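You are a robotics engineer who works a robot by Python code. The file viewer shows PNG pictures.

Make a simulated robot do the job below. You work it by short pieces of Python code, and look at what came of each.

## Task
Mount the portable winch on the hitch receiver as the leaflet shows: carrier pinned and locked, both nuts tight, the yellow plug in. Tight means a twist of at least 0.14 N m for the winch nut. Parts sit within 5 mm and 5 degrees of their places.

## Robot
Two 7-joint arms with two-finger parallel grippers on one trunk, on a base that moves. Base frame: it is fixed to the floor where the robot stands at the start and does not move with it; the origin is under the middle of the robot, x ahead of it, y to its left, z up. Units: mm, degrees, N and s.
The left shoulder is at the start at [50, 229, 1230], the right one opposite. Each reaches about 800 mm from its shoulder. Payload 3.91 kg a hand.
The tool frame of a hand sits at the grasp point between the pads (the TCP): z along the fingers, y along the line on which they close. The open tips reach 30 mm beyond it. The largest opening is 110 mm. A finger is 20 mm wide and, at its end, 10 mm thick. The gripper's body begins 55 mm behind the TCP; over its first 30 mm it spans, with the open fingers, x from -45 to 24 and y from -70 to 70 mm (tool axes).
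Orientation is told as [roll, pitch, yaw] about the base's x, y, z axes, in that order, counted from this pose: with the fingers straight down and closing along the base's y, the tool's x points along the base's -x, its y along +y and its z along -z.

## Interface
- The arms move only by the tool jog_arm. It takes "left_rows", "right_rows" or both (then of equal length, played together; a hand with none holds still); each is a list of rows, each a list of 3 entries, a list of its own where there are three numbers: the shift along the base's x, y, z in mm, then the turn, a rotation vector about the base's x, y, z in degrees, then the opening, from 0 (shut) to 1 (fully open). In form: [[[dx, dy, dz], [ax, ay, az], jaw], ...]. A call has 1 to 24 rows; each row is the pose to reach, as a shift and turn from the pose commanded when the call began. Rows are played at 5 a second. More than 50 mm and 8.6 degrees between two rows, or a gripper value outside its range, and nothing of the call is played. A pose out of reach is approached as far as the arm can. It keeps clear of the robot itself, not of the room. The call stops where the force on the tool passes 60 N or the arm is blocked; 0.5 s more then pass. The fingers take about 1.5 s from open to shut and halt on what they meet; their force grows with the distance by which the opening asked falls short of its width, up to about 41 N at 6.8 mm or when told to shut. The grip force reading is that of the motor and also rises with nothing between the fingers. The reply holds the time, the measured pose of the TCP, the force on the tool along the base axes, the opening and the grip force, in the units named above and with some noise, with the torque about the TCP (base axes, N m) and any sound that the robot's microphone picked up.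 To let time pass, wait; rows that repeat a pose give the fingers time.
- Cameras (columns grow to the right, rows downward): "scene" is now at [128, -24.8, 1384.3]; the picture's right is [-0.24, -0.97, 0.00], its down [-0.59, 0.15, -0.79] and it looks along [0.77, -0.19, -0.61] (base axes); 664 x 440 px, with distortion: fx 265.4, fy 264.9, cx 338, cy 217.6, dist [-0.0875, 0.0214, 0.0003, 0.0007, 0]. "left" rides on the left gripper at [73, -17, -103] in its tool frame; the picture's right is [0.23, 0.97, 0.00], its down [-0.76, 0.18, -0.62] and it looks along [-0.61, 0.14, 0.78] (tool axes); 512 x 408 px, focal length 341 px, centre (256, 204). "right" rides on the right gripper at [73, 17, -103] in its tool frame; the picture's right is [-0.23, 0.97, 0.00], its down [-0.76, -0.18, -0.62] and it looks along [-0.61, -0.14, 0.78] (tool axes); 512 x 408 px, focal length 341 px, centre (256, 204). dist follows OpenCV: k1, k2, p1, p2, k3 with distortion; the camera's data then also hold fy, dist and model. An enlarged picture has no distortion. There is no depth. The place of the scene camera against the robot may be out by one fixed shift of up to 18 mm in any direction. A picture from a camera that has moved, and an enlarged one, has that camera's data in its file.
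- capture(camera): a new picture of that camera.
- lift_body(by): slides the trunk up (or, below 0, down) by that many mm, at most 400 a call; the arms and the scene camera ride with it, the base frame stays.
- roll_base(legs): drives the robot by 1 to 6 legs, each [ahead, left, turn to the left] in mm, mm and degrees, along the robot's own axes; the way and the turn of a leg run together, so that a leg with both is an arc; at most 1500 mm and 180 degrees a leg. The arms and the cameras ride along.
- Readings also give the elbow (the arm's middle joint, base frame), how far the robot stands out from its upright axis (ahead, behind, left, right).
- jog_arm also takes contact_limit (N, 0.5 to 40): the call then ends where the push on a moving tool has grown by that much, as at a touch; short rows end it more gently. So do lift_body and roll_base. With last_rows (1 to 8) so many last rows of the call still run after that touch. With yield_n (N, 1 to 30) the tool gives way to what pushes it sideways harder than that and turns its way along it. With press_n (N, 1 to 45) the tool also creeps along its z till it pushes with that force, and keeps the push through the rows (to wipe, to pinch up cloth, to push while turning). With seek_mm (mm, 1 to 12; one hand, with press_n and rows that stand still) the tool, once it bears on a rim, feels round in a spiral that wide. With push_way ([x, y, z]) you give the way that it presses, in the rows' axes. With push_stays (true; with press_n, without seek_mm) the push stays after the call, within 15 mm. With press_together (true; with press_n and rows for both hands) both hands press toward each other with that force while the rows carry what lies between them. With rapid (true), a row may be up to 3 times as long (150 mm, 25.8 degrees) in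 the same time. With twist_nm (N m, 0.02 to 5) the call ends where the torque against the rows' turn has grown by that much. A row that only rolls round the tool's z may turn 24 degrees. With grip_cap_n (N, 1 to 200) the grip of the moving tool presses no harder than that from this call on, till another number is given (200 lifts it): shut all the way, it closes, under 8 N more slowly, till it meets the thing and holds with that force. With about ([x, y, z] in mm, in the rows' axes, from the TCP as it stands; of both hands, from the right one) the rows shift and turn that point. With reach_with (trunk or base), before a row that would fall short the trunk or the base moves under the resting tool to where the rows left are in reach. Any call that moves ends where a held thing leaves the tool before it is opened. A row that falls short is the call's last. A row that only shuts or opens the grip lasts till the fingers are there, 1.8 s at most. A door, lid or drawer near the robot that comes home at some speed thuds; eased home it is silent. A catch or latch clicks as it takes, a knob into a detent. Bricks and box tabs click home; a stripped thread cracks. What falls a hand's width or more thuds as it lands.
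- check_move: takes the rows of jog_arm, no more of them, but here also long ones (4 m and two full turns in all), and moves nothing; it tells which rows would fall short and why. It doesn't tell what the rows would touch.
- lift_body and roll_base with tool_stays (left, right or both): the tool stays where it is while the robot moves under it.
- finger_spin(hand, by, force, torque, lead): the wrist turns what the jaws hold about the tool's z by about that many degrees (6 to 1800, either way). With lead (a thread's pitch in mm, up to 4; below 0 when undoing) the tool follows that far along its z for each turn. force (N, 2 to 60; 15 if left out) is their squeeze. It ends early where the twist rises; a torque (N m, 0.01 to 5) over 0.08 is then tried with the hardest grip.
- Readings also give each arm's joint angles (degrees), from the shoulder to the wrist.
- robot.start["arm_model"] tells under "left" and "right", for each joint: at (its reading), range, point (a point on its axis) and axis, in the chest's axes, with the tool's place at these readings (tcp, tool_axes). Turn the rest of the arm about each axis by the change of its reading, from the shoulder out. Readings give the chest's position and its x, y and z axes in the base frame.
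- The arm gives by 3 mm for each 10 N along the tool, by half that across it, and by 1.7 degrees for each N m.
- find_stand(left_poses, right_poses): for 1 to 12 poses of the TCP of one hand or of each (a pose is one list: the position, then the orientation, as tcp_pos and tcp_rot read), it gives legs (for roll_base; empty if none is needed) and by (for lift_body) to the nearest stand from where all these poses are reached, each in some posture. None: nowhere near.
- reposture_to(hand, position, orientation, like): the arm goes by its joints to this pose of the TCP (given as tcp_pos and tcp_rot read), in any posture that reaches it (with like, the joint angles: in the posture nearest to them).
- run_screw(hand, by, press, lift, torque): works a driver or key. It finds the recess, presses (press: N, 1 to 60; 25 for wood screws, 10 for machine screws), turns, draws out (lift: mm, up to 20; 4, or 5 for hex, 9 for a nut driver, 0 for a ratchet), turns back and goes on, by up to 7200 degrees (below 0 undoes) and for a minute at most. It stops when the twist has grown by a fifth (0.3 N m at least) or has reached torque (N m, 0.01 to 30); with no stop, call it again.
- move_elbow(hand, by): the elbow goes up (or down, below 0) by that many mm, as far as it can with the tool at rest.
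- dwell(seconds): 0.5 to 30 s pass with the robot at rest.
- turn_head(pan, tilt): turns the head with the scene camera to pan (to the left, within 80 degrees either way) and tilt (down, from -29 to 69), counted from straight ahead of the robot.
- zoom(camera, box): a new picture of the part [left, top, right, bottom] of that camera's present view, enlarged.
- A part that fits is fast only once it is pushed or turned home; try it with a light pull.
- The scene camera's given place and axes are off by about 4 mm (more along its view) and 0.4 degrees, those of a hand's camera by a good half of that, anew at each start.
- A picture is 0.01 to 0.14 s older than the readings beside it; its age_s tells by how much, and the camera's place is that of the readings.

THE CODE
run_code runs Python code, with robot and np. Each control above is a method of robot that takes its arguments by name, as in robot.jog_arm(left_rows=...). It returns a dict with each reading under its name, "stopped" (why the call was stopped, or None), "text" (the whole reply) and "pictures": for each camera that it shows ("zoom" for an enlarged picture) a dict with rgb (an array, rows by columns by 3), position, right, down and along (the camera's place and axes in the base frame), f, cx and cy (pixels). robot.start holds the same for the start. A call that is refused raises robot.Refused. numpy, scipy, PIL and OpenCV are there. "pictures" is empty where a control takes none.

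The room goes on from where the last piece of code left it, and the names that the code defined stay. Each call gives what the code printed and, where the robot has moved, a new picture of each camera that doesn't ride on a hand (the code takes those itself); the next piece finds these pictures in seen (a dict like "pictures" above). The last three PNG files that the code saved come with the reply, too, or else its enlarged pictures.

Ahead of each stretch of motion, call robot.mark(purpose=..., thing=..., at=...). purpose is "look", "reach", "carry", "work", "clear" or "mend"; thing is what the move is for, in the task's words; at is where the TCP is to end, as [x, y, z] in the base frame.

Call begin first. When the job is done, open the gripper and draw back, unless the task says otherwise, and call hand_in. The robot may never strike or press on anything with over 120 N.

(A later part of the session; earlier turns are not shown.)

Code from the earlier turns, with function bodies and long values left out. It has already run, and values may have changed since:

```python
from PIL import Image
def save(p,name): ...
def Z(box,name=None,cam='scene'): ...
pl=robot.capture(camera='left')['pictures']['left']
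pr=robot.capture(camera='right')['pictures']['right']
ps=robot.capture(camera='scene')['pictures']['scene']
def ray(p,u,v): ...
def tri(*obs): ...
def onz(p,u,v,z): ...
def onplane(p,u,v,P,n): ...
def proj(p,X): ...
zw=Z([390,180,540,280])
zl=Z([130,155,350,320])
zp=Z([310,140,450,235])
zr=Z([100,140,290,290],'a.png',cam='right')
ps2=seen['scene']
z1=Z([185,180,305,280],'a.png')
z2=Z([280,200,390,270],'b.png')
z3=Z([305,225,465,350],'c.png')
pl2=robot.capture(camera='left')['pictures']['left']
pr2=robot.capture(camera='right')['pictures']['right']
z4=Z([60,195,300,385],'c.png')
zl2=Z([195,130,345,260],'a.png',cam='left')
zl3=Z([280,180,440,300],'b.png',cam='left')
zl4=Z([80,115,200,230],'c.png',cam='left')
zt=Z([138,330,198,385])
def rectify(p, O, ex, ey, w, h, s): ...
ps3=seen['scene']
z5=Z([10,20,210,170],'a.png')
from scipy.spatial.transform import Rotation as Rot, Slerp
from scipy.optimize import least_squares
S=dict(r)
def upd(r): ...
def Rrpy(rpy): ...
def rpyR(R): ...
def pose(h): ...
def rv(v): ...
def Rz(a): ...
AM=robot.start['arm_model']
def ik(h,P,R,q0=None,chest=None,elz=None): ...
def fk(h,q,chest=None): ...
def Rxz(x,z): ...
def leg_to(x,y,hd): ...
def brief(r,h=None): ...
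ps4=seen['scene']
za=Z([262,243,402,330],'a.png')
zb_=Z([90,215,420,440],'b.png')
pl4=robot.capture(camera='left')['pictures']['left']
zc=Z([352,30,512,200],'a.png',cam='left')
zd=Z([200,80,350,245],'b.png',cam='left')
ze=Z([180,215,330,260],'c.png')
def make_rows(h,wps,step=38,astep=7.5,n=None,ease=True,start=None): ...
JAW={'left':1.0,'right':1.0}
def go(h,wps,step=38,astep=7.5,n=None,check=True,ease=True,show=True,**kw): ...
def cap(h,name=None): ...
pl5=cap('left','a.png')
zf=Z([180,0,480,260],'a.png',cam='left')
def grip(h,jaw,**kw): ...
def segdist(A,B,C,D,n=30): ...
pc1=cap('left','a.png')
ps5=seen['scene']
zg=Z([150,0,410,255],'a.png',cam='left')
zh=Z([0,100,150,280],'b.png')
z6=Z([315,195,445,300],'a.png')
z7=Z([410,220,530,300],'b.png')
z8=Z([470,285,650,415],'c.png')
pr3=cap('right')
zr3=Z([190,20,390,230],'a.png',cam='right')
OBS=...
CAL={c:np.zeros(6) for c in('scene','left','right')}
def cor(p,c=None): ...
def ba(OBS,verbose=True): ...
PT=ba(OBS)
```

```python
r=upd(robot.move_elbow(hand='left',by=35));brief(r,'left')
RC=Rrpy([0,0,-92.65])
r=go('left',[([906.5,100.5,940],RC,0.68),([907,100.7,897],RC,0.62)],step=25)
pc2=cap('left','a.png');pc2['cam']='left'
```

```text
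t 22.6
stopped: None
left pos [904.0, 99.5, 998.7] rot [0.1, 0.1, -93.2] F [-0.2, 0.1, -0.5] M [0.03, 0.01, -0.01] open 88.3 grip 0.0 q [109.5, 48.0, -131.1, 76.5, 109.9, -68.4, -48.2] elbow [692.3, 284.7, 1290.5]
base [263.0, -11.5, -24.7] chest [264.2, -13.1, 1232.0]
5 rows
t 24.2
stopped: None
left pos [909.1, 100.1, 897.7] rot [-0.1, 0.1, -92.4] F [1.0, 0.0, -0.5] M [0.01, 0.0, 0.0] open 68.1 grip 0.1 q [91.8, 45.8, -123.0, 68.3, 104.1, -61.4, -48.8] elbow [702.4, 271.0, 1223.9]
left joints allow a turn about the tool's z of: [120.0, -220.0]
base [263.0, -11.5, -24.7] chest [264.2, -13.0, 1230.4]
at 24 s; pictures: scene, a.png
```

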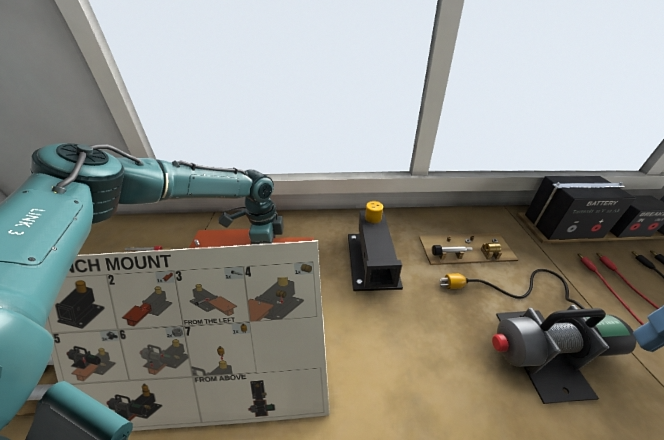

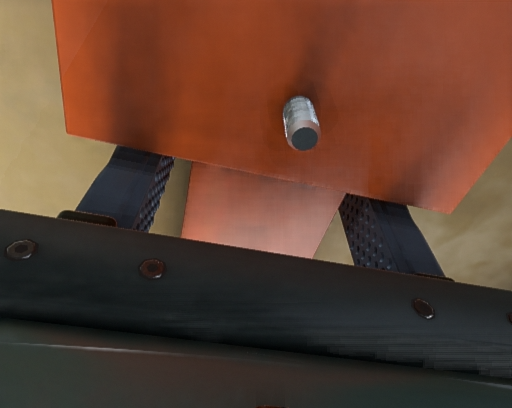

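```python
r=upd(robot.jog_arm(left_rows=[[[-1.5,0,0],[0,0,0],0.45],[[-1.5,0,0],[0,0,0],0]]));JAW['left']=0;brief(r,'left')
pc3=cap('left','a.png');pc3['cam']='left';Pc3,Rc3=pose('left')
robot.mark(purpose='carry',thing='carrier',at=[725,-161,921])
r=upd(robot.jog_arm(left_rows=[[[0,0,5],[0,0,0],0],[[0,0,14],[0,0,0],0],[[0,0,25],[0,0,0],0]]));brief(r,'left')
pc4=cap('left','b.png');pc4['cam']='left';Pc4,Rc4=pose('left')
```

```text
t 25.3
stopped: None
left pos [906.8, 99.2, 898.4] rot [0.2, 0.1, -92.4] F [2.9, -1.5, 0.7] M [-0.03, 0.05, -0.03] open 51.2 grip 41.5 q [92.0, 46.2, -123.0, 69.0, 103.7, -61.4, -48.4] elbow [700.3, 268.2, 1227.5]
left joints allow a turn about the tool's z of: [120.0, -220.0]
base [263.1, -11.5, -24.7] chest [264.6, -13.0, 1230.4]
t 26.4
stopped: None
left pos [905.8, 100.0, 918.9] rot [-0.1, -2.3, -92.2] F [1.1, 0.1, -18.7] M [-1.39, 0.04, -0.04] open 50.6 grip 39.1 q [94.4, 49.2, -121.4, 72.3, 104.1, -62.9, -48.4] elbow [694.3, 285.5, 1235.3]
left joints allow a turn about the tool's z of: [120.0, -220.0]
base [263.0, -11.5, -24.7] chest [266.5, -12.7, 1230.9]
at 26 s; pictures: scene, a.png, b.png
```

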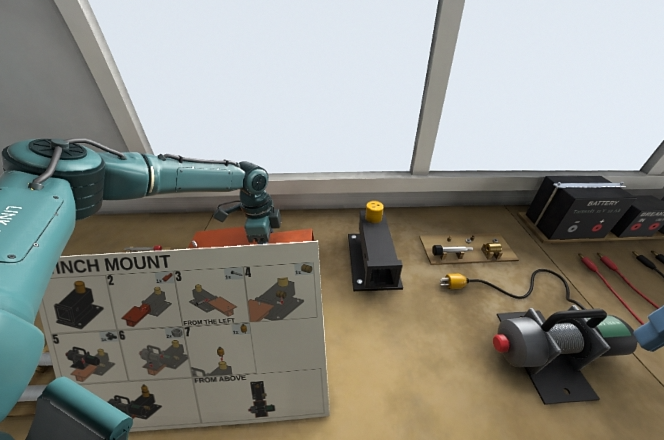

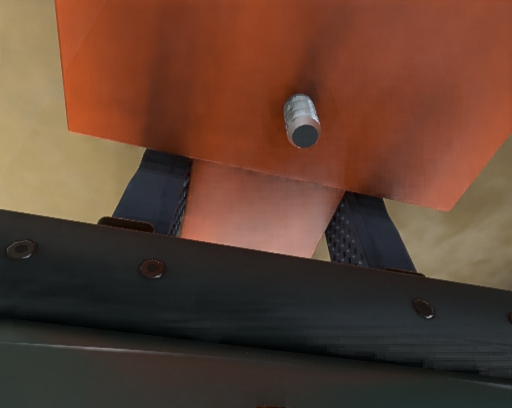

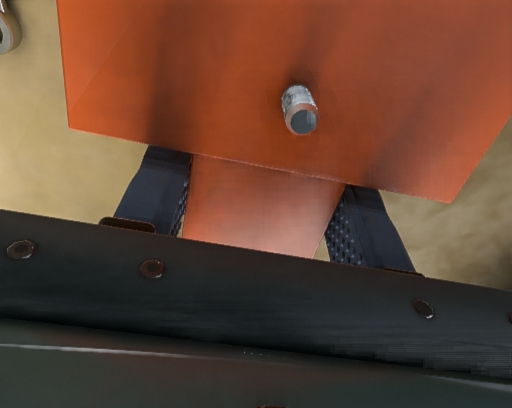

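```python
def toolcam(p,P,R):
    q=cor(p);q=dict(q);q['position']=R.T@(q['position']-P)
    for k in('right','down','along'): q[k]=R.T@q[k]
    return q
r=upd(robot.dwell(seconds=1.0));brief(r,'left')
pc5=cap('left');pc5['cam']='left'
def crop(p,box,s=4):
    im=Image.fromarray(p['rgb']).crop(box);return im.resize((im.width*s,im.height*s),Image.BICUBIC)
W=Image.new('RGB',(400*3,400))
for i,p in enumerate((pc3,pc4,pc5)): W.paste(crop(p,(255,70,355,170)),(400*i,0))
W.save('a.png')
zi=Z([180,215,330,260],'b.png')
tc=toolcam(pc3,Pc3,Rc3)
print(tc['position'])
for n,uv in (('pn',(68,130)),('pf',(448,210))): print(n,onplane(tc,*uv,[0,0,-19],[0,0,1]))
print('stud',onplane(tc,305,135,[0,0,0],[0,1,0]),onplane(tc,305,135,[0,0,-36],[0,0,1]))
for n,uv in (('pn',(69,127)),('pf',(452,202))): print(n,onplane(tc,*uv,[0,0,-19],[0,0,1]))
print('stud',onplane(tc,303,121,[0,0,-36],[0,0,1]))
```

```text
t 27.4
stopped: None
left pos [906.2, 99.9, 921.3] rot [0.1, -1.3, -92.3] F [-0.9, -0.1, -19.0] M [-0.94, 0.0, 0.01] open 50.3 grip 38.8 q [94.7, 48.6, -121.7, 72.2, 103.5, -63.5, -47.8] elbow [700.0, 282.3, 1240.9]
base [263.0, -11.5, -24.7] chest [266.1, -12.8, 1231.0]
[  72.6736185   -18.85803185 -102.66264215]
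pn [ 20.1 -59.1 -19. ]
pf [ 18.1  56.3 -19. ]
stud [ 39.3   0.  -32.2] [ 41.1  -1.  -36. ]
pn [ 21.  -58.7 -19. ]
pf [ 21.3  55.6 -19. ]
stud [ 44.1  -2.4 -36. ]
at 27 s; pictures: scene, a.png, b.png
```

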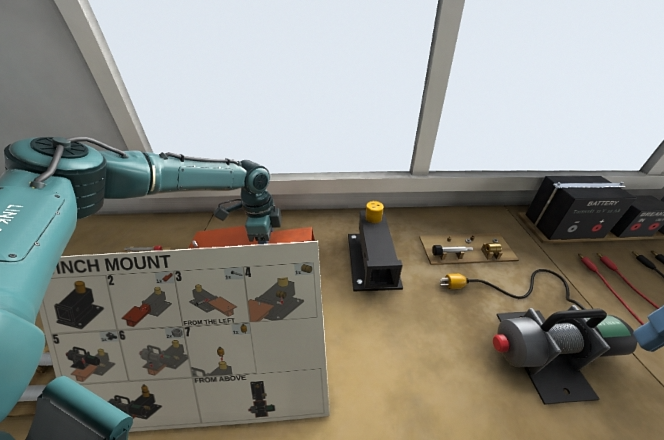

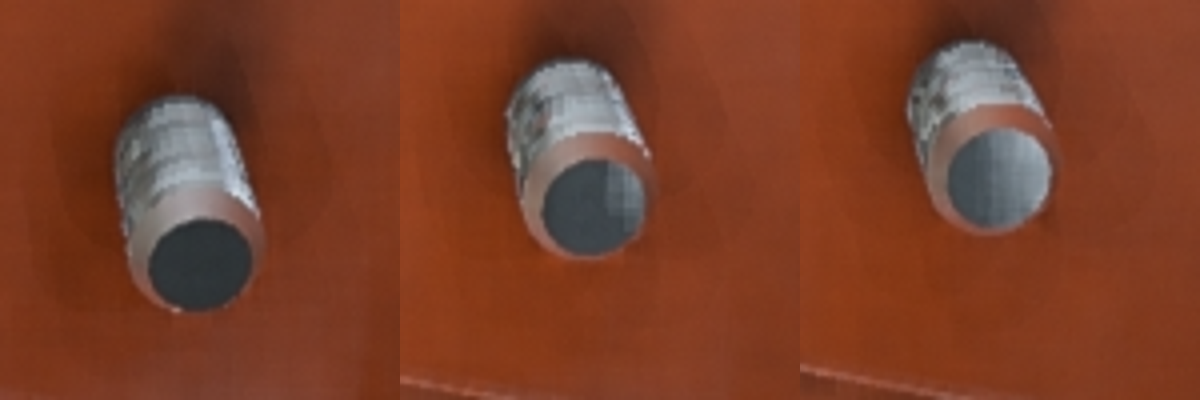

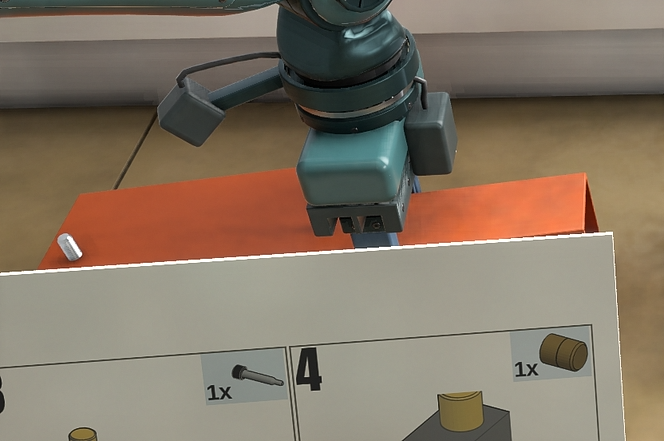

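```python
for i in range(2):
    r=upd(robot.dwell(seconds=1.0));print(r['t'],r['left_tcp_pos'],r['left_tcp_rot'],r['left_contact_force'],r['left_moment'],r['left_gripper_force'],r['left_opening'])
pc6=cap('left','a.png');pc6['cam']='left'
```

```text
28.4 [906.1, 99.5, 921.1] [0.0, 0.0, -92.3] [-0.1, 0.6, -17.9] [-0.73, -0.06, 0.0] 39.1 50.8
29.4 [905.9, 99.4, 921.4] [0.0, 0.3, -92.4] [1.1, 0.9, -18.0] [-0.59, -0.09, -0.02] 39.7 50.9
at 29 s; pictures: scene, a.png
```

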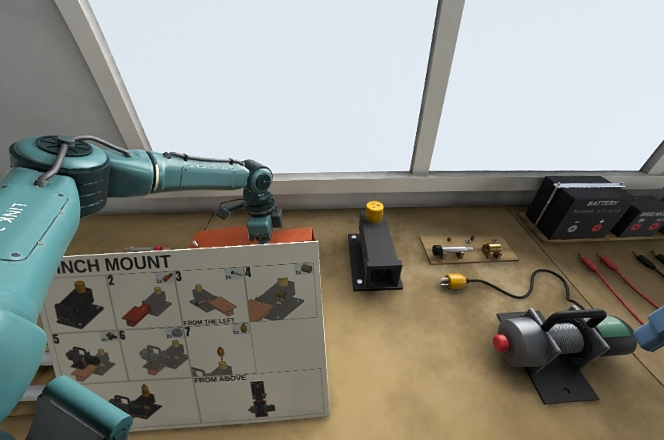

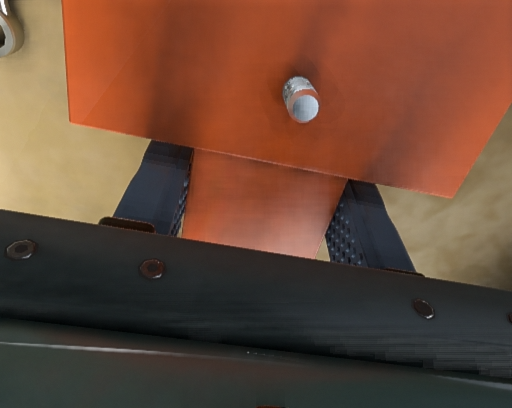

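```python
def Y(a): return Rrpy([0,0,a])
wp1=[([904,99,1030],Y(-92.4),0),([872,35,1108],Y(-90),0),([808,-125,1115],Y(-85),0),([780,-245,1115],Y(-62),0),([752,-245,1112],Y(-28),0)]
rows1=make_rows('left',wp1,step=42,astep=8)
print(len(rows1),robot.check_move(left_rows=rows1)['text'])
P0,Rr=pose('left');q=None
corner=np.array([678,-29,1127.]);edge=(corner,np.array([678,393,1127.]));side=(corner,np.array([526,-29,863.]))
for row in rows1[::2]+[rows1[-1]]:
    P=P0+row[0];R=rv(row[1])@Rr;o=ik('left',P,R,q0=q);q=o[0];pts=fk('left',q)[2]
    c=[P+R@np.array([x,y,0]) for x,y in((212,59),(212,-59))]
    print(P.round(),o[0],o[1],o[2],round(segdist(pts[1],pts[3],*edge)),round(segdist(pts[3],pts[5],*edge)),c[0][:2].round(),c[1][:2].round())
chB=[120,-280,1230,0]
for P in ([660,-287,1112],[625,-160,1030],[620,-155,898],[620,-155,948],[735,-161,948]):
    o=ik('left',np.array(P,float),Y(-3.1),q0=q,chest=chB);q=o[0];pts=fk('left',q,chB)[2];print(P,o,round(segdist(pts[3],pts[5],*edge)),round(segdist(pts[3],pts[5],*side)),round(segdist(pts[1],pts[3],*side)))
q=None
for P in ([450,-350,1100],[433,-145,1020],[433,-145,950],[433,-145,1000],[583,-153,1000]):
    o=ik('right',np.array(P,float),Y(-3.1),q0=q,chest=chB);q=o[0];print(P,o)
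print(leg_to(120,-280,0))
```

```text
24 every row is in reach
[906.  99. 942.] [  97.   49. -122.   74.  103.  -67.  -47.] 0.0 [ 698.  283. 1248.] 118 113 [974. 309.] [856. 314.]
[905.  99. 984.] [ 102.   50. -121.   76.  103.  -71.  -46.] 0.0 [ 693.  292. 1265.] 134 132 [973. 309.] [855. 314.]
[ 904.   99. 1028.] [ 107.   51. -120.   77.  104.  -77.  -46.] 0.0 [ 688.  298. 1282.] 150 151 [972. 308.] [854. 313.]
[ 891.   75. 1081.] [ 113.   50. -118.   80.  106.  -83.  -41.] 0.0 [ 686.  292. 1304.] 170 177 [956. 285.] [838. 288.]
[ 866.   22. 1109.] [ 115.   44. -116.   82.  109.  -85.  -32.] 0.0 [ 691.  266. 1321.] 181 195 [924. 235.] [806. 234.]
[ 837.  -45. 1113.] [ 114.   36. -115.   82.  111.  -83.  -22.] 0.0 [ 699.  221. 1331.] 185 202 [888. 169.] [770. 165.]
[ 809. -121. 1115.] [ 113.   24. -113.   77.  113.  -83.  -13.] 0.0 [ 700.  157. 1336.] 190 208 [850.  95.] [733.  85.]
[ 791. -210. 1115.] [ 110.    8. -112.   61.  116.  -84.   -1.] 0.0 [ 685.   70. 1327.] 188 199 [787.  10.] [674. -24.]
[ 777. -245. 1115.] [ 109.    1. -113.   53.  118.  -85.   13.] 0.0 [ 670.   35. 1324.] 188 193 [720. -33.] [618. -93.]
[ 767. -245. 1114.] [ 110.    1. -114.   57.  120.  -83.   26.] 0.0 [ 670.   38. 1330.] 192 195 [670. -47.] [ 582. -126.]
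[ 760. -245. 1113.] [ 111.    1. -115.   59.  121.  -82.   36.] 0.0 [ 668.   40. 1335.] 196 198 [633. -65.] [ 558. -156.]
[ 754. -245. 1112.] [ 112.    1. -116.   60.  122.  -81.   45.] 0.0 [ 667.   40. 1339.] 199 201 [605. -84.] [ 543. -184.]
[ 752. -245. 1112.] [ 113.    1. -116.   61.  122.  -81.   49.] 0.0 [ 666.   41. 1341.] 203 206 [593. -93.] [ 537. -198.]
[660, -287, 1112] (array([ 112.,    1., -116.,   60.,  122.,  -81.,   48.]), 0.0, array([ 461.,  -65., 1339.]), array([ 660., -287., 1302.])) 268 268 305
[625, -160, 1030] (array([ 112.,   23., -124.,   88.,  113.,  -67.,   51.]), 0.0, array([ 445.,   55., 1328.]), array([ 625., -160., 1220.])) 169 169 320
[620, -155, 898] (array([  98.,   20., -130.,   83.,  104.,  -54.,   53.]), 0.0, array([ 466.,   39., 1258.]), array([ 620., -155., 1088.])) 122 113 259
[620, -155, 948] (array([ 104.,   22., -128.,   87.,  107.,  -59.,   53.]), 0.0, array([ 458.,   49., 1288.]), array([ 620., -155., 1138.])) 131 130 285
[735, -161, 948] (array([  92.,    7., -121.,   43.,  115.,  -71.,   28.]), 0.0, array([ 480.,  -30., 1228.]), array([ 735., -161., 1138.])) 104 104 223
[450, -350, 1100] (array([-66., 147.,  78., 125., 107., -78.,  91.]), 10.6, array([ 419., -661., 1336.]), array([ 448., -366., 1291.]))
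[433, -145, 1020] (array([-66., 147.,  66., 131.,  95., -37.,  98.]), 172.2, array([ 420., -662., 1332.]), array([ 427., -380., 1230.]))
[433, -145, 950] (array([-66., 147.,  56., 132.,  88., -30.,  99.]), 196.3, array([ 420., -664., 1329.]), array([ 427., -397., 1190.]))
[433, -145, 1000] (array([-66., 147.,  63., 132.,  93., -35.,  98.]), 178.2, array([ 420., -663., 1331.]), array([ 427., -385., 1218.]))
[583, -153, 1000] (array([-66., 147.,  60., 117.,  98., -34.,  82.]), 191.7, array([ 420., -663., 1331.]), array([ 505., -397., 1219.]))
[np.float64(-83.0), np.float64(-295.2), 24.7]
at 29 s; pictures: scene
```

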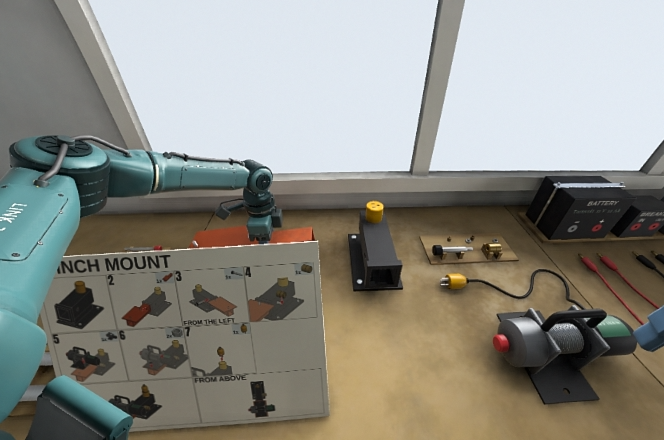

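```python
wp1=[([904,99,1020],Y(-92.4),0),([878,35,1102],Y(-92),0),([830,-125,1110],Y(-90),0),([800,-242,1110],Y(-80),0),([778,-258,1110],Y(-55),0),([755,-250,1110],Y(-32),0)]
rows1=make_rows('left',wp1,step=46,astep=8.3,ease=False,n=23)
Yr=np.array([r_[0] for r_ in rows1]);print(np.linalg.norm(np.diff(np.vstack([[0,0,0],Yr]),axis=0),axis=1).round(),np.diff([0]+[r_[1][2] for r_ in rows1]).round(1))
print(len(rows1),robot.check_move(left_rows=rows1)['text'])
for row in rows1[5:]:
    P=P0+row[0];R=rv(row[1])@Rr
    l=R.T@(corner-P);d=np.hypot(max(0,l[0]-212),max(0,abs(l[1])-59))
    c=[P+R@np.array([x,y,0]) for x,y in((212,59),(212,-59))]
    print(P.round(),round(d),c[0][:2].round(),c[1][:2].round())
```

```text
[36. 33. 30. 33. 39. 33. 27. 32. 34. 35. 35. 36. 41. 35. 19.  9.  7.  6.
  5.  6.  6.  7.  7.] [-0.   0.   0.   0.1  0.1  0.2  0.2  0.3  0.3  0.5  0.6  1.1  2.4  3.3
  3.7  4.8  6.1  6.7  6.5  6.   6.   6.   6. ]
23 every row is in reach
[ 880.   41. 1101.] 140 [947. 250.] [829. 255.]
[ 871.   15. 1104.] 133 [937. 225.] [819. 229.]
[ 862.  -15. 1107.] 124 [926. 195.] [808. 198.]
[ 852.  -48. 1108.] 115 [915. 163.] [797. 165.]
[ 842.  -82. 1109.] 106 [904. 129.] [786. 131.]
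[ 833. -116. 1110.] 96 [892.  96.] [774.  97.]
[ 824. -150. 1110.] 85 [879.  63.] [761.  61.]
[ 815. -190. 1110.] 69 [862.  25.] [744.  18.]
[ 807. -225. 1110.] 47 [841.  -7.] [724. -21.]
[ 800. -242. 1110.] 30 [820. -23.] [704. -44.]
[ 794. -249. 1110.] 30 [796. -29.] [682. -59.]
[ 789. -253. 1110.] 37 [768. -34.] [658. -77.]
[ 784. -257. 1110.] 39 [738. -42.] [633. -96.]
[ 779. -258. 1110.] 34 [709. -49.] [ 611. -116.]
[ 773. -258. 1110.] 29 [682. -58.] [ 591. -134.]
[ 767. -256. 1110.] 44 [655. -67.] [ 574. -152.]
[ 761. -254. 1110.] 67 [630. -77.] [ 558. -170.]
[ 755. -250. 1110.] 88 [606. -88.] [ 544. -188.]
at 29 s; pictures: scene
```

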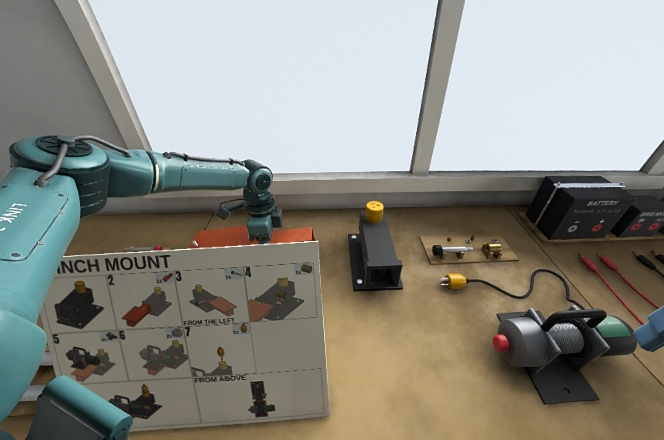

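```python
robot.mark(purpose='carry',thing='carrier',at=[620,-155,900])
L=leg_to(120,-280,0)
r=upd(robot.jog_arm(left_rows=rows1));brief(r,'left')
if r['stopped'] is None:
    r=upd(robot.roll_base(legs=[L]));brief(r,'left')
    if r['stopped'] is None:
        r=go('left',[([635,-185,1095],Y(-4),0),([622,-155,1050],Y(-3.1),0),([620,-155,960],Y(-3.1),0),([620,-155,908],Y(-3.1),0)],step=34,check=False)
pc7=cap('left','a.png');pc7['cam']='left'
```

```text
t 34.6
stopped: stopped in row 23 (left hand): the held thing left the tool; the commanded pose is now the measured one
left pos [756.1, -254.0, 1120.2] rot [2.3, -1.0, -35.3] F [0.0, -0.5, 0.8] M [0.0, 0.01, -0.04] open 21.3 grip 0.1 q [111.4, -1.1, -114.3, 56.5, 119.2, -83.6, 41.1] elbow [659.9, 27.1, 1337.8]
left joints allow a turn about the tool's z of: [210.0, -140.0]
stopped in row 23 (left hand): the held thing left the tool; the commanded pose is now the measured one
base [263.0, -11.5, -24.7] chest [265.5, -12.6, 1231.8]
at 35 s; pictures: scene, a.png
```

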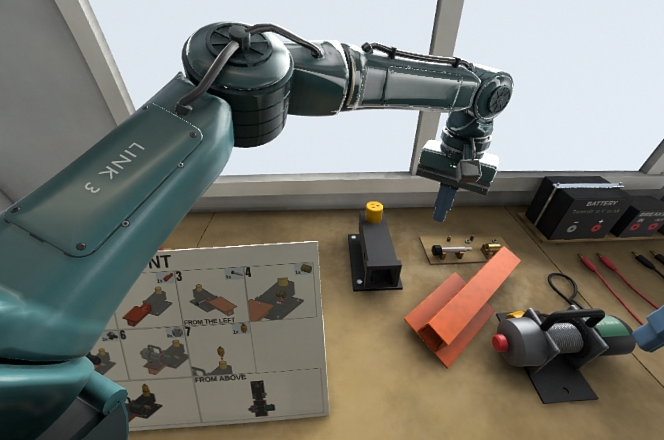

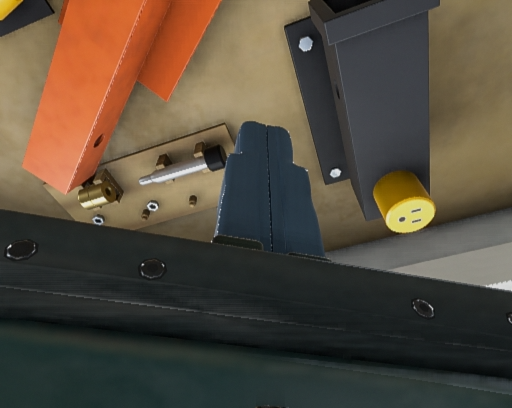

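```python
print(r['text'])
ps6=cap('scene');ps6['cam']='scene'
z9=Z([380,215,640,390],'a.png');z9['cam']='scene'
pr4=cap('right','b.png');pr4['cam']='right'
pc8=cap('left','c.png');pc8['cam']='left'
```

```text
t: 34.6
left_tcp_pos: [756.1, -254.0, 1120.2]
left_tcp_rot: [2.3, -1.0, -35.3]
left_contact_force: [0.0, -0.5, 0.8]
left_moment: [0.0, 0.01, -0.04]
left_opening: 21.3
left_gripper_force: 0.1
left_joint angles: [111.4, -1.1, -114.3, 56.5, 119.2, -83.6, 41.1]
left_elbow: [659.9, 27.1, 1337.8]
right_tcp_pos: [466.5, -431.5, 1143.2]
right_tcp_rot: [0.0, 0.0, -25.1]
right_contact_force: [0.6, 0.5, -0.7]
right_moment: [-0.03, -0.02, -0.01]
right_opening: 110.0
right_gripper_force: 0.1
right_joint angles: [-22.9, 122.9, 30.5, 121.5, 117.8, -77.7, 43.6]
right_elbow: [180.1, -508.8, 1389.6]
left joints allow a turn about the tool's z of: [210.0, -140.0]
trunk travel left (down, up): [-451.0, 52.0]
robot x, y, heading: [263.0, -11.5, -24.7]
stands out: [593.0, 295.0, 295.0, 559.0]
chest position: [265.5, -12.6, 1231.8]
chest axes: [[0.9059, -0.4234, 0.0001], [0.4234, 0.9059, 0.0002], [-0.0002, -0.0002, 1.0]]
head pan, tilt: [20.0, 37.9]
stopped in row 23 (left hand): the held thing left the tool; the commanded pose is now the measured one
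at 35 s; pictures: a.png, b.png, c.png
```

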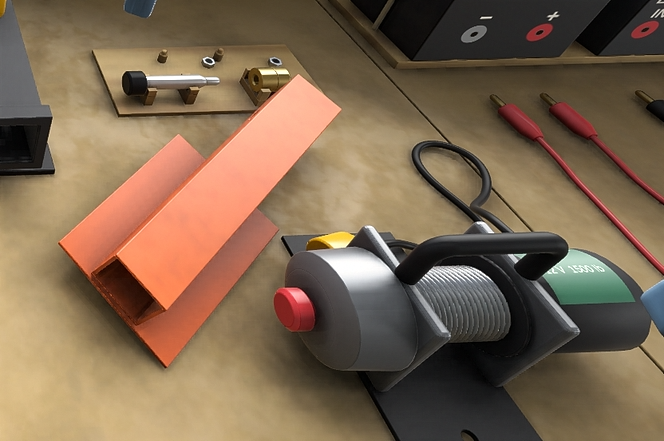

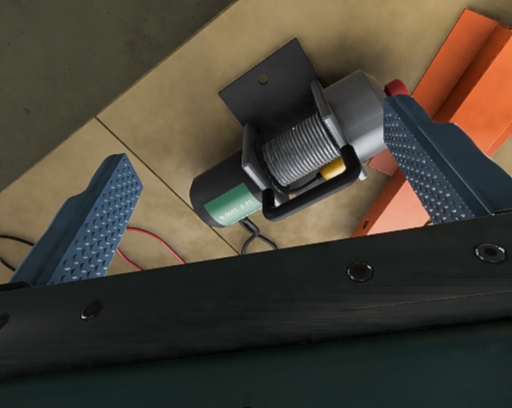

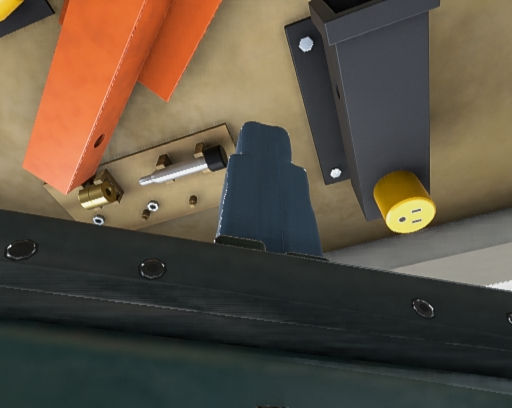

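```python
Pc8,Rc8=pose('left')
z10=Z([395,235,535,375],'a.png');z10['cam']='scene'
z11=Z([0,0,270,235],'b.png',cam='left');z11['cam']='left'
z12=Z([300,0,512,245],'c.png',cam='right');z12['cam']='right'
```

```text
at 35 s; pictures: a.png, b.png, c.png
```

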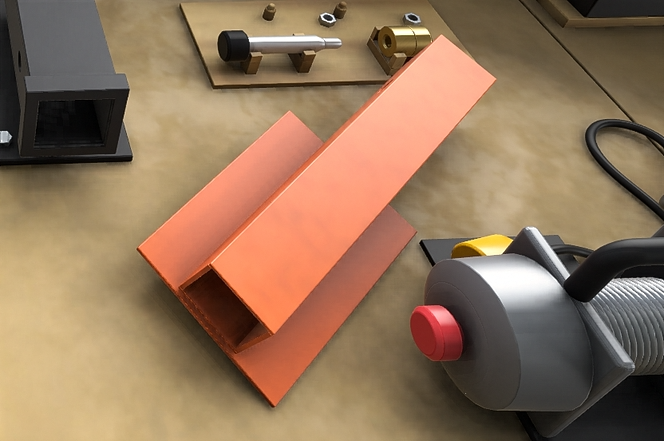

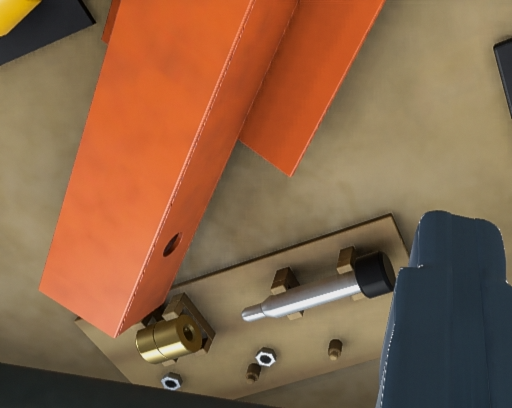

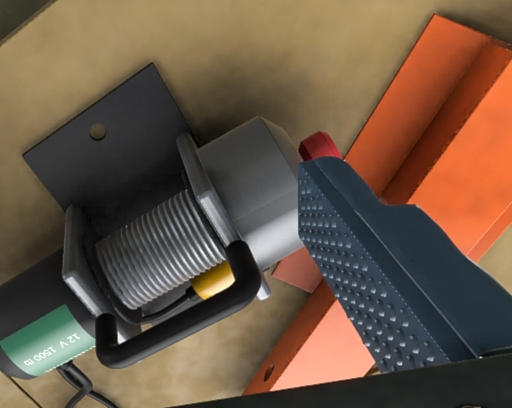

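```python
def fitpose(obs,x0,model,extra0=(),prior=None):
    # obs: (pic,name,u,v); x0: pos(3), rotvec(3); model(extra)->dict
    def res(x):
        M=model(x[6:]);R=rv(x[3:6]);e=[]
        for p,n,u,v in obs:
            o,d=ray(cor(p) if 'cam' in p else p,u,v);w=x[:3]+R@M[n]-o;e.extend(w-d*(w@d))
        if prior: e.extend(prior(x))
        return np.array(e)
    s=least_squares(res,np.r_[x0,extra0]);e=res(s.x)[:3*len(obs)].reshape(-1,3)
    return s.x[:3],rv(s.x[3:6]),s.x[6:],np.linalg.norm(e,axis=1).round(1)
# carrier frame: origin at rear end on tube axis, x toward tip, z toward plate, y left when upright
def cmodel(e):
    Lp,Ls,W,t=e;h=25.4;M={}
    for sn,s in(('L',1),('R',-1)):
        M['tipB'+sn]=np.array([Lp+Ls,s*h,-h]);M['tipT'+sn]=np.array([Lp+Ls,s*h,h])
        M['rearB'+sn]=np.array([0,s*h,-h]);M['rearT'+sn]=np.array([0,s*h,h])
        M['pF'+sn]=np.array([Lp,s*W/2,h]);M['pR'+sn]=np.array([0,s*W/2,h])
        M['pFt'+sn]=np.array([Lp,s*W/2,h+t]);M['pRt'+sn]=np.array([0,s*W/2,h+t])
    return M
obs=[(z10,'tipBR',442,35),(z10,'tipBL',496,79),(z10,'rearBR',211,263),(z10,'rearBL',273,333),(z10,'pFR',290,110),(z10,'pFL',417,230),(z10,'pRR',138,247),(z10,'pRL',274,403),
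     (z11,'tipBR',116,336),(z11,'tipBL',40,289),(z11,'pFR',290,175),(z12,'pRL',437,15),(z12,'pFL',272,274)]
x0=np.r_[640,-230,900,Rot.from_matrix(Rz(-40)@rv([180,0,0])).as_rotvec(degrees=True)]
Pk,Rk,ex,err=fitpose(obs,x0,cmodel,[193,131,118,5],prior=lambda x:[x[9]-5])
print(Pk.round(1),Rk.round(3),ex.round(1),err)
M=cmodel(ex)
for n in M: print(n,(Pk+Rk@M[n]).round(1))
print('COM',(Pk+Rk@[133,0,12]).round(1))
print('nuts',onz(cor(z11),266,357,871),onz(cor(z11),171,382,871),PT['nut1'],PT['nut2'])
```

```text
[ 627.  -232.   904.7] [[ 0.559 -0.8    0.217]
 [-0.829 -0.536  0.158]
 [-0.01  -0.268 -0.963]] [190.8 132.9 119.1   5. ] [0.  1.4 1.4 1.1 0.9 0.9 1.5 1.1 1.1 0.6 1.1 0.3 1.4]
tipBL [ 782.1 -518.   918.9]
tipTL [ 793.2 -510.   870. ]
rearBL [ 601.2 -249.7  922.3]
rearTL [ 612.2 -241.6  873.4]
pFL [ 691.5 -418.1  862.2]
pRL [ 584.9 -260.   864.2]
pFtL [ 692.6 -417.4  857.4]
pRtL [ 585.9 -259.2  859.4]
tipBR [ 822.8 -490.8  932.6]
tipTR [ 833.8 -482.7  883.6]
rearBR [ 641.8 -222.4  935.9]
rearTR [ 652.8 -214.4  887. ]
pFR [ 786.8 -354.3  894.2]
pRR [ 680.1 -196.1  896.1]
pFtR [ 787.9 -353.5  889.3]
pRtR [ 681.2 -195.3  891.3]
COM [ 704.  -340.4  891.7]
nuts [ 912.2 -457.2  871. ] [ 904.8 -539.8  871. ] [ 912.9 -456.   871.6] [ 906.1 -538.9  870.3]
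at 35 s; pictures: none, as the robot has not moved
```

```python
def az(a,el=0): a,el=np.radians([a,el]);return np.array([np.cos(a)*np.cos(el),np.sin(a)*np.cos(el),np.sin(el)])
def chain(h,poses,q0,ch,nsub=4,pr=True):
    q=np.array(q0,float);prev=None;out=[];rg=np.array(AM[h]['range'])
    for P,R in poses:
        P=np.array(P,float)
        if prev is None: sub=[(P,R)]
        else:
            sl_=Slerp([0,1],Rot.from_matrix([prev[1],R]));sub=[(prev[0]+(P-prev[0])*t,sl_(t).as_matrix()) for t in np.arange(1,nsub+1)/nsub]
        worst=0
        for p_,r_ in sub: o=ik(h,p_,r_,q0=q,chest=ch);q=o[0];worst=max(worst,o[1])
        if pr: print('  ',h[0],P.round(),q,'err',worst,'el',o[2],'marg',np.minimum(q-rg[:,0],rg[:,1]-q).min())
        prev=(P,R);out.append(q)
    return out
ZB=861.
aK=np.degrees(np.arctan2(Rk[1,0],Rk[0,0]));print(aK)
Gk=Pk+Rk@[136,0,47.4];print(Gk)
ax=-3.1
RI=Rxz(az(ax+90),az(ax))
for ch,A in (([150,-400,1230,20],40),([150,-380,1230,10],35)):
    print(ch,A);H=np.array([650,-245,0.])
    for yaw0,up in((aK,1),(aK+180,-1)):
        RH=Rxz([0,0,up],az(A))
        chain('right',[([711,-337,1060],Y(yaw0)),([711,-337,920],Y(yaw0)),([700,-320,1110],Y(yaw0)),(H+[0,0,1100]-18*az(A),RH),(H+[0,0,1049]-18*az(A),RH)],[100,45,-110,85,105,-75,0],ch)
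    chain('left',[([640,-120,1280],Y(A-90)),(H+[0,0,1240],Y(A-90)),(H+[0,0,1137],Y(A-90)),([640,-180,1170],Y(ax-90)),([540,-140,1120],rv(-45*az(ax+90))@Y(ax-90)),([470,-131,939],RI),([611,-139,939],RI)],S['left_joint angles'],ch)
```

```text
-56.00189396418486
[ 713.29976323 -337.2865558   857.57978145]
[150, -400, 1230, 20] 40
   r [ 711. -337. 1060.] [ 110.   21. -121.   75.  115.  -74.  121.] err 0 el [ 571. -593. 1324.] marg 26.0
   r [ 711. -337.  920.] [  96.   18. -125.   70.  109.  -61.  122.] err 0 el [ 584. -571. 1249.] marg 22.0
   r [ 700. -320. 1110.] [ 114.   19. -118.   74.  118.  -80.  122.] err 0 el [ 564. -584. 1345.] marg 29.0
   r [ 636. -257. 1100.] [ 105.   21. -133.  121.  164.   80.  129.] err 9.4 el [ 580. -594. 1290.] marg 0.0
   r [ 636. -257. 1049.] [  98.   19. -136.  116.  158.   83.  133.] err 0 el [ 584. -577. 1255.] marg 6.0
   r [ 711. -337. 1060.] [ 101.   25. -105.   75.  103.  -83.  -56.] err 0 el [ 581. -606. 1282.] marg 32.0
   r [ 711. -337.  920.] [  88.   22. -110.   70.   96.  -70.  -56.] err 0 el [ 585. -590. 1213.] marg 37.0
   r [ 700. -320. 1110.] [ 106.   22. -103.   74.  106.  -88.  -55.] err 0 el [ 576. -594. 1306.] marg 27.0
   r [ 636. -257. 1100.] [ 42.  32. -66. 121. -27. -57.  72.] err 0 el [ 504. -671. 1033.] marg 23.0
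   r [ 636. -257. 1049.] [ 37.  31. -67. 116. -37. -52.  78.] err 0 el [ 485. -677. 1015.] marg 28.0
   l [ 640. -120. 1280.] [ 121.    9. -104.   47.  119. -105.  -32.] err 0 el [ 360.  -50. 1385.] marg 10.0
   l [ 650. -245. 1240.] [ 119.   -3. -103.   48.  120.  -99.  -19.] err 0 el [ 388. -109. 1373.] marg 16.0
   l [ 650. -245. 1137.] [ 111.    1. -107.   61.  116.  -87.  -14.] err 0 el [ 398.  -82. 1336.] marg 24.0
   l [ 640. -180. 1170.] [ 112.   10. -102.   64.  112.  -92.  -61.] err 0 el [ 377.  -35. 1339.] marg 23.0
   l [ 540. -140. 1120.] [ 109.   49. -105.  131.   56.  -61.  -19.] err 0 el [ 236.  113. 1294.] marg 13.0
   l [ 470. -131.  939.] [  56.   53. -121.  121.  -67.  -71.   33.] err 0 el [ 190.  110. 1110.] marg 23.0
   l [ 611. -139.  939.] [  63.   37. -113.  100.  -54.  -60.   37.] err 0 el [ 272.   72. 1106.] marg 34.0
[150, -380, 1230, 10] 35
   r [ 711. -337. 1060.] [ 107.    9. -117.   64.  116.  -77.  114.] err 0 el [ 538. -576. 1310.] marg 30.0
   r [ 711. -337.  920.] [  92.    6. -122.   58.  110.  -65.  113.] err 0 el [ 547. -558. 1232.] marg 25.0
   r [ 700. -320. 1110.] [ 111.    7. -114.   62.  118.  -82.  115.] err 0 el [ 531. -566. 1332.] marg 30.0
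   r [ 635. -255. 1100.] [  96.   16. -122.  116.  164.   77.  121.] err 4.0 el [ 548. -615. 1252.] marg 0.0
   r [ 635. -255. 1049.] [  90.   14. -126.  111.  158.   78.  124.] err 0 el [ 549. -604. 1217.] marg 6.0
   r [ 711. -337. 1060.] [ 100.   12. -104.   64.  104.  -84.  -64.] err 0 el [ 546. -587. 1277.] marg 31.0
   r [ 711. -337.  920.] [  86.    9. -109.   58.   98.  -71.  -65.] err 0 el [ 547. -571. 1204.] marg 32.0
   r [ 700. -320. 1110.] [ 104.    9. -102.   62.  107.  -89.  -62.] err 0 el [ 540. -575. 1302.] marg 26.0
   r [ 635. -255. 1100.] [ 39.  19. -64. 116. -27. -54.  64.] err 0 el [ 446. -647. 1004.] marg 28.0
   r [ 635. -255. 1049.] [ 34.  20. -65. 111. -36. -48.  70.] err 0 el [ 424. -653.  987.] marg 33.0
   l [ 640. -120. 1280.] [ 124.   25. -105.   64.  118. -104.  -26.] err 0 el [ 379.    6. 1389.] marg 11.0
   l [ 650. -245. 1240.] [ 121.   11. -104.   64.  120.  -97.  -14.] err 0 el [ 416.  -62. 1384.] marg 18.0
   l [ 650. -245. 1137.] [ 113.   14. -108.   75.  115.  -85.   -9.] err 0 el [ 429.  -42. 1345.] marg 30.0
   l [ 640. -180. 1170.] [ 114.   24. -104.   78.  112.  -91.  -51.] err 0 el [ 404.    6. 1346.] marg 24.0
   l [ 540. -140. 1120.] [ 112.   59. -108.  140.   54.  -67.  -13.] err 0 el [ 276.  136. 1290.] marg 4.0
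   l [ 470. -131.  939.] [ 13.  61. -78. 125. -77. -63.  25.] err 13.6 el [ 154.  119. 1068.] marg 19.0
   l [ 611. -139.  939.] [ 28.  47. -73. 108. -62. -50.  21.] err 0 el [ 233.   85. 1035.] marg 36.0
at 35 s; pictures: none, as the robot has not moved
```

```python
ch=[150,-400,1230,20];H=np.array([655,-250,0.])
for A in (105,124):
    print(A);RH=Rxz([0,0,1],az(A))
    qs=chain('right',[([711,-337,1060],Y(aK)),([711,-337,920],Y(aK)),([705,-330,1040],Y(aK)),(H+[0,0,1100]-18*az(A),RH),(H+[0,0,1049]-18*az(A),RH)],[105,25,-112,75,108,-78,120],ch)
    chain('left',[([600,-80,1280],Y(A-90)),(H+[0,0,1240],Y(A-90)),(H+[0,0,1137],Y(A-90)),([660,-190,1170],Y(ax-90)),([550,-140,1120],rv(-45*az(ax+90))@Y(ax-90)),([470,-131,939],RI),([611,-139,939],RI)],S['left_joint angles'],ch)
qa=np.array(S['right_joint angles']);qb=qs[0]
for t in np.linspace(0,1,9):
    p,T,pts=fk('right',qa+(qb-qa)*t,ch);print(p.round(),T[:,2].round(2),pts[3].round())
```

```text
105
   r [ 711. -337. 1060.] [ 106.   23. -112.   75.  108.  -79.  123.] err 0 el [ 578. -601. 1301.] marg 35.0
   r [ 711. -337.  920.] [  92.   20. -117.   70.  101.  -66.  123.] err 0 el [ 585. -582. 1230.] marg 30.0
   r [ 705. -330. 1040.] [ 104.   23. -113.   76.  107.  -77.  125.] err 0 el [ 580. -596. 1292.] marg 34.0
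   r [ 660. -267. 1100.] [ 59.  41. -67.  85. 157. -45.  89.] err 0 el [ 543. -701. 1110.] marg 7.0
   r [ 660. -267. 1049.] [ 54.  38. -66.  80. 157. -48.  83.] err 0 el [ 533. -692. 1085.] marg 7.0
   l [ 600.  -80. 1280.] [ 127.   20. -111.   61.  124. -100.   33.] err 0 el [ 317.   -4. 1404.] marg 15.0
   l [ 655. -250. 1240.] [ 121.   -6. -110.   45.  127.  -97.   43.] err 0 el [ 386. -124. 1382.] marg 17.0
   l [ 655. -250. 1137.] [ 114.   -2. -114.   59.  124.  -83.   49.] err 0 el [ 396.  -98. 1350.] marg 21.0
   l [ 660. -190. 1170.] [ 111.    5. -103.   56.  114.  -93.  -64.] err 0 el [ 389.  -61. 1338.] marg 22.0
   l [ 550. -140. 1120.] [ 109.   48. -106.  129.   57.  -59.  -20.] err 0 el [ 242.  109. 1297.] marg 15.0
   l [ 470. -131.  939.] [  56.   53. -120.  121.  -68.  -71.   33.] err 0 el [ 187.  110. 1108.] marg 23.0
   l [ 611. -139.  939.] [  63.   37. -113.  100.  -54.  -60.   37.] err 0 el [ 272.   72. 1106.] marg 34.0
124
   r [ 711. -337. 1060.] [ 106.   23. -112.   75.  108.  -79.  123.] err 0 el [ 578. -601. 1301.] marg 35.0
   r [ 711. -337.  920.] [  92.   20. -117.   70.  101.  -66.  123.] err 0 el [ 585. -582. 1230.] marg 30.0
   r [ 705. -330. 1040.] [ 104.   23. -113.   76.  107.  -77.  125.] err 0 el [ 580. -596. 1292.] marg 34.0
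   r [ 665. -265. 1100.] [ 68.  30. -73.  63. 162. -74.  85.] err 0 el [ 566. -640. 1130.] marg 2.0
   r [ 665. -265. 1049.] [ 64.  27. -74.  56. 162. -76.  79.] err 0 el [ 560. -628. 1110.] marg 2.0
   l [ 600.  -80. 1280.] [ 129.   19. -114.   61.  126.  -99.   51.] err 0 el [ 315.   -7. 1410.] marg 16.0
   l [ 655. -250. 1240.] [ 122.   -6. -112.   45.  129.  -96.   62.] err 0 el [ 385. -126. 1385.] marg 17.0
   l [ 655. -250. 1137.] [ 115.   -2. -116.   59.  125.  -83.   67.] err 0 el [ 396. -100. 1354.] marg 21.0
   l [ 660. -190. 1170.] [ 111.    5. -103.   56.  114.  -93.  -64.] err 0 el [ 390.  -60. 1338.] marg 22.0
   l [ 550. -140. 1120.] [ 109.   48. -106.  129.   57.  -59.  -20.] err 0 el [ 242.  109. 1297.] marg 15.0
   l [ 470. -131.  939.] [  56.   53. -120.  121.  -68.  -71.   33.] err 0 el [ 187.  110. 1108.] marg 23.0
   l [ 611. -139.  939.] [  63.   37. -113.  100.  -54.  -60.   37.] err 0 el [ 272.   72. 1106.] marg 34.0
[ 589. -552. 1142.] [ 0. -0. -1.] [ 442. -808. 1386.]
[ 621. -614. 1138.] [ 0.02  0.17 -0.98] [ 405. -858. 1339.]
[ 639. -641. 1107.] [ 0.    0.36 -0.93] [ 393. -882. 1274.]
[ 653. -620. 1063.] [-0.06  0.52 -0.85] [ 409. -877. 1209.]
[ 665. -558. 1029.] [-0.16  0.6  -0.79] [ 450. -846. 1163.]
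[ 670. -477. 1014.] [-0.27  0.58 -0.77] [ 503. -793. 1149.]
[ 670. -402. 1014.] [-0.32  0.45 -0.84] [ 551. -729. 1172.]
[ 678. -352. 1027.] [-0.23  0.24 -0.94] [ 579. -662. 1228.]
[ 710. -333. 1064.] [ 0.01  0.   -1.  ] [ 577. -599. 1303.]
at 35 s; pictures: none, as the robot has not moved
```

```python
robot.mark(purpose='mend',thing='carrier',at=[600,-80,1280])
JAW['left']=0.1
r=go('left',[([785,-190,1210],Y(-32),0.5),([808,-100,1280],Y(-30),0.75)])
if r is not None and r['stopped'] is None:
    upd(robot.turn_head(pan=0,tilt=40))
    L=leg_to(150,-400,20);print(L)
    r=upd(robot.roll_base(legs=[L]));brief(r)
```

```text
8 rows
t 37.5
stopped: None
left pos [806.0, -99.2, 1280.3] rot [-0.3, 0.2, -29.7] F [-0.2, -0.2, 0.9] M [-0.02, 0.01, -0.01] open 82.9 grip 0.0 q [127.0, 21.2, -110.5, 63.3, 123.2, -100.7, 34.3] elbow [664.5, 158.1, 1406.0]
left joints allow a turn about the tool's z of: [210.0, -150.0]
base [263.1, -11.5, -24.7] chest [265.8, -12.4, 1231.7]
[np.float64(-99.6), np.float64(-403.0), 44.7]
t 43.0
stopped: None
left pos [589.3, -69.9, 1280.5] rot [-0.2, 0.1, 16.4] F [-0.5, -0.2, 0.3] M [0.0, 0.01, 0.0] open 82.9 grip 0.0 q [127.0, 21.2, -110.5, 63.3, 123.2, -100.7, 34.3] elbow [305.8, 7.6, 1402.4]
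right pos [594.2, -546.4, 1142.9] rot [0.0, 0.0, 21.2] F [0.5, 0.9, 1.0] M [0.02, -0.03, 0.0] open 110.0 grip 0.1 q [-22.9, 122.8, 30.5, 121.5, 117.8, -77.8, 43.6] elbow [452.1, -807.8, 1386.8]
base [151.1, -402.1, 21.3] chest [151.0, -403.2, 1231.4]
at 43 s; pictures: scene
```

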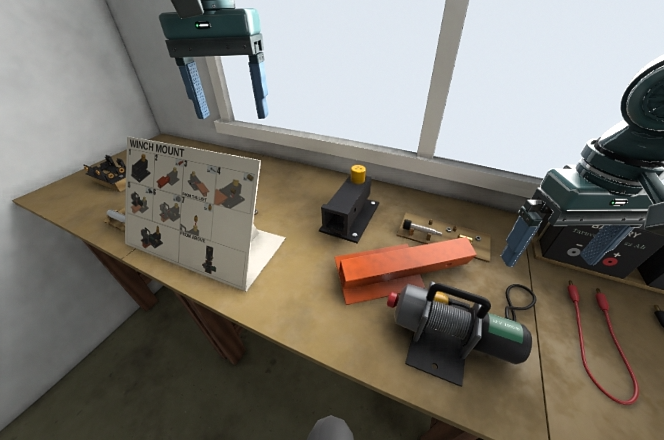

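```python
ps7=seen['scene'];ps7['cam']='scene'
z13=Z([325,215,545,395],'a.png');z13['cam']='scene'
z14=Z([300,155,400,250],'b.png');z14['cam']='scene'
pr5=cap('right','c.png');pr5['cam']='right'
ch=[*S['chest position'],S['robot x, y, heading'][2]]
qb=ik('right',np.array([705,-345,1130.]),Y(aK),q0=[106,25,-105,78,105,-85,122])[0];print(qb)
qa=np.array(S['right_joint angles'])
for t in np.linspace(0,1,9):
    p,T,pts=fk('right',qa+(qb-qa)*t);print(p.round(),T[:,2].round(2),pts[3].round())
print(robot.check_move(right_rows=[[list(np.array([705,-345,1130.])-pose('right')[0]),[0,0,aK-21.2],1]])['text'])
```

```text
[ 109.   27. -104.   77.  108.  -89.  125.]
[ 593. -547. 1143.] [-0. -0. -1.] [ 451. -806. 1387.]
[ 624. -607. 1147.] [ 0.02  0.16 -0.99] [ 414. -856. 1343.]
[ 642. -636. 1124.] [ 0.    0.33 -0.94] [ 402. -880. 1281.]
[ 656. -621. 1090.] [-0.05  0.49 -0.87] [ 417. -877. 1219.]
[ 670. -567. 1064.] [-0.15  0.57 -0.81] [ 457. -848. 1175.]
[ 677. -492. 1057.] [-0.26  0.55 -0.79] [ 508. -799. 1163.]
[ 679. -420. 1066.] [-0.3   0.43 -0.85] [ 554. -738. 1187.]
[ 683. -368. 1089.] [-0.23  0.24 -0.94] [ 581. -675. 1244.]
[ 702. -343. 1130.] [-0.01  0.   -1.  ] [ 578. -616. 1320.]
right hand would fall short: row 1 (row 1: joint 1, 2 at its end (1 is at the shoulder); short by 35.0 mm and 12.0 degrees; another posture of the arm reaches the last pose; with reach_with the robot looks for a place from which the rows are in reach)
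at 43 s; pictures: scene, a.png, b.png, c.png
```

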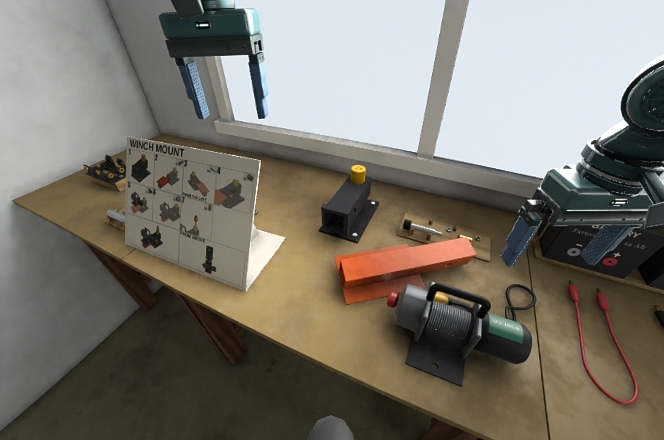

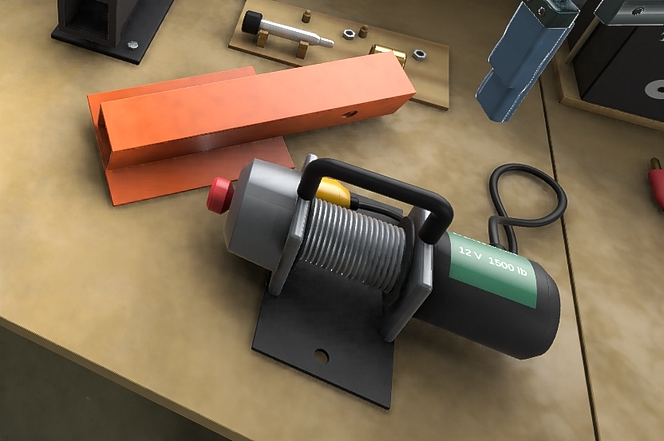

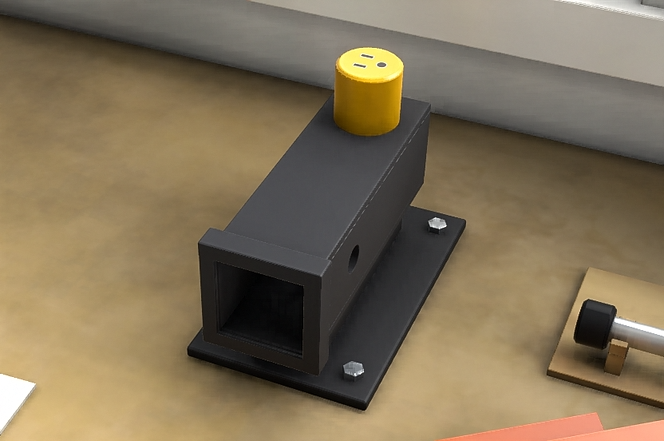

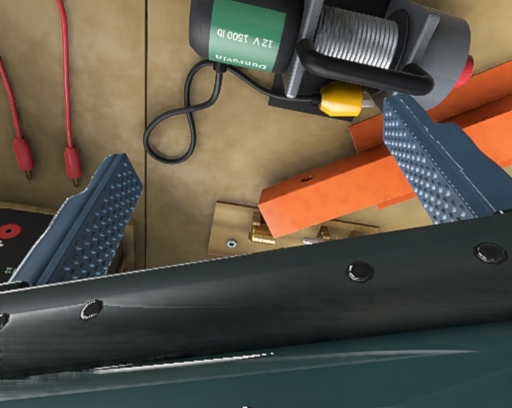

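```python
robot.mark(purpose='mend',thing='carrier',at=[711,-338,921])
r=upd(robot.reposture_to(hand='right',position=[705,-345,1150],orientation=[0,0,float(aK)],like=[108,28,-100,77,106,-93,125]));brief(r,'right')
pr6=cap('right','a.png');pr6['cam']='right'
```

```text
t 47.9
stopped: None
right pos [705.2, -345.2, 1150.8] rot [0.3, 0.0, -56.3] F [-0.1, 0.3, 0.0] M [-0.02, 0.0, 0.0] open 110.0 grip 0.0 q [109.5, 27.2, -101.3, 76.0, 107.2, -92.0, 124.8] elbow [575.2, -619.3, 1320.3]
base [151.1, -402.3, 21.3] chest [151.3, -403.7, 1231.5]
at 48 s; pictures: scene, a.png
```

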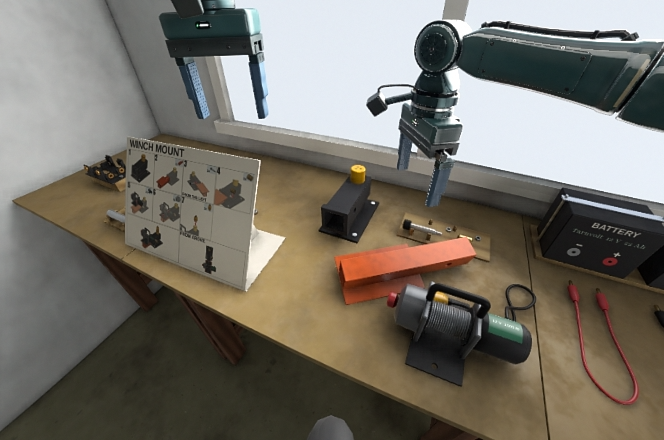

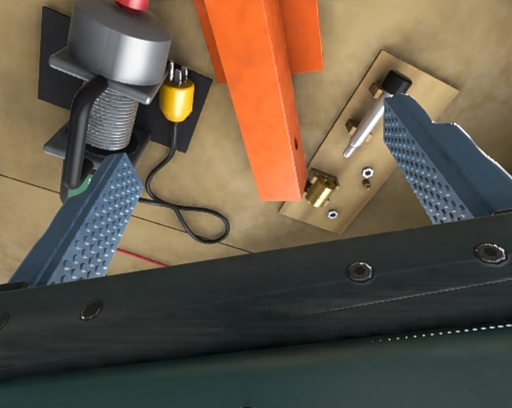

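```python
z15=Z([20,0,340,255],'a.png',cam='right');z15['cam']='right'
z16=Z([270,30,480,240],'b.png',cam='right');z16['cam']='right'
```

```text
at 48 s; pictures: a.png, b.png
```

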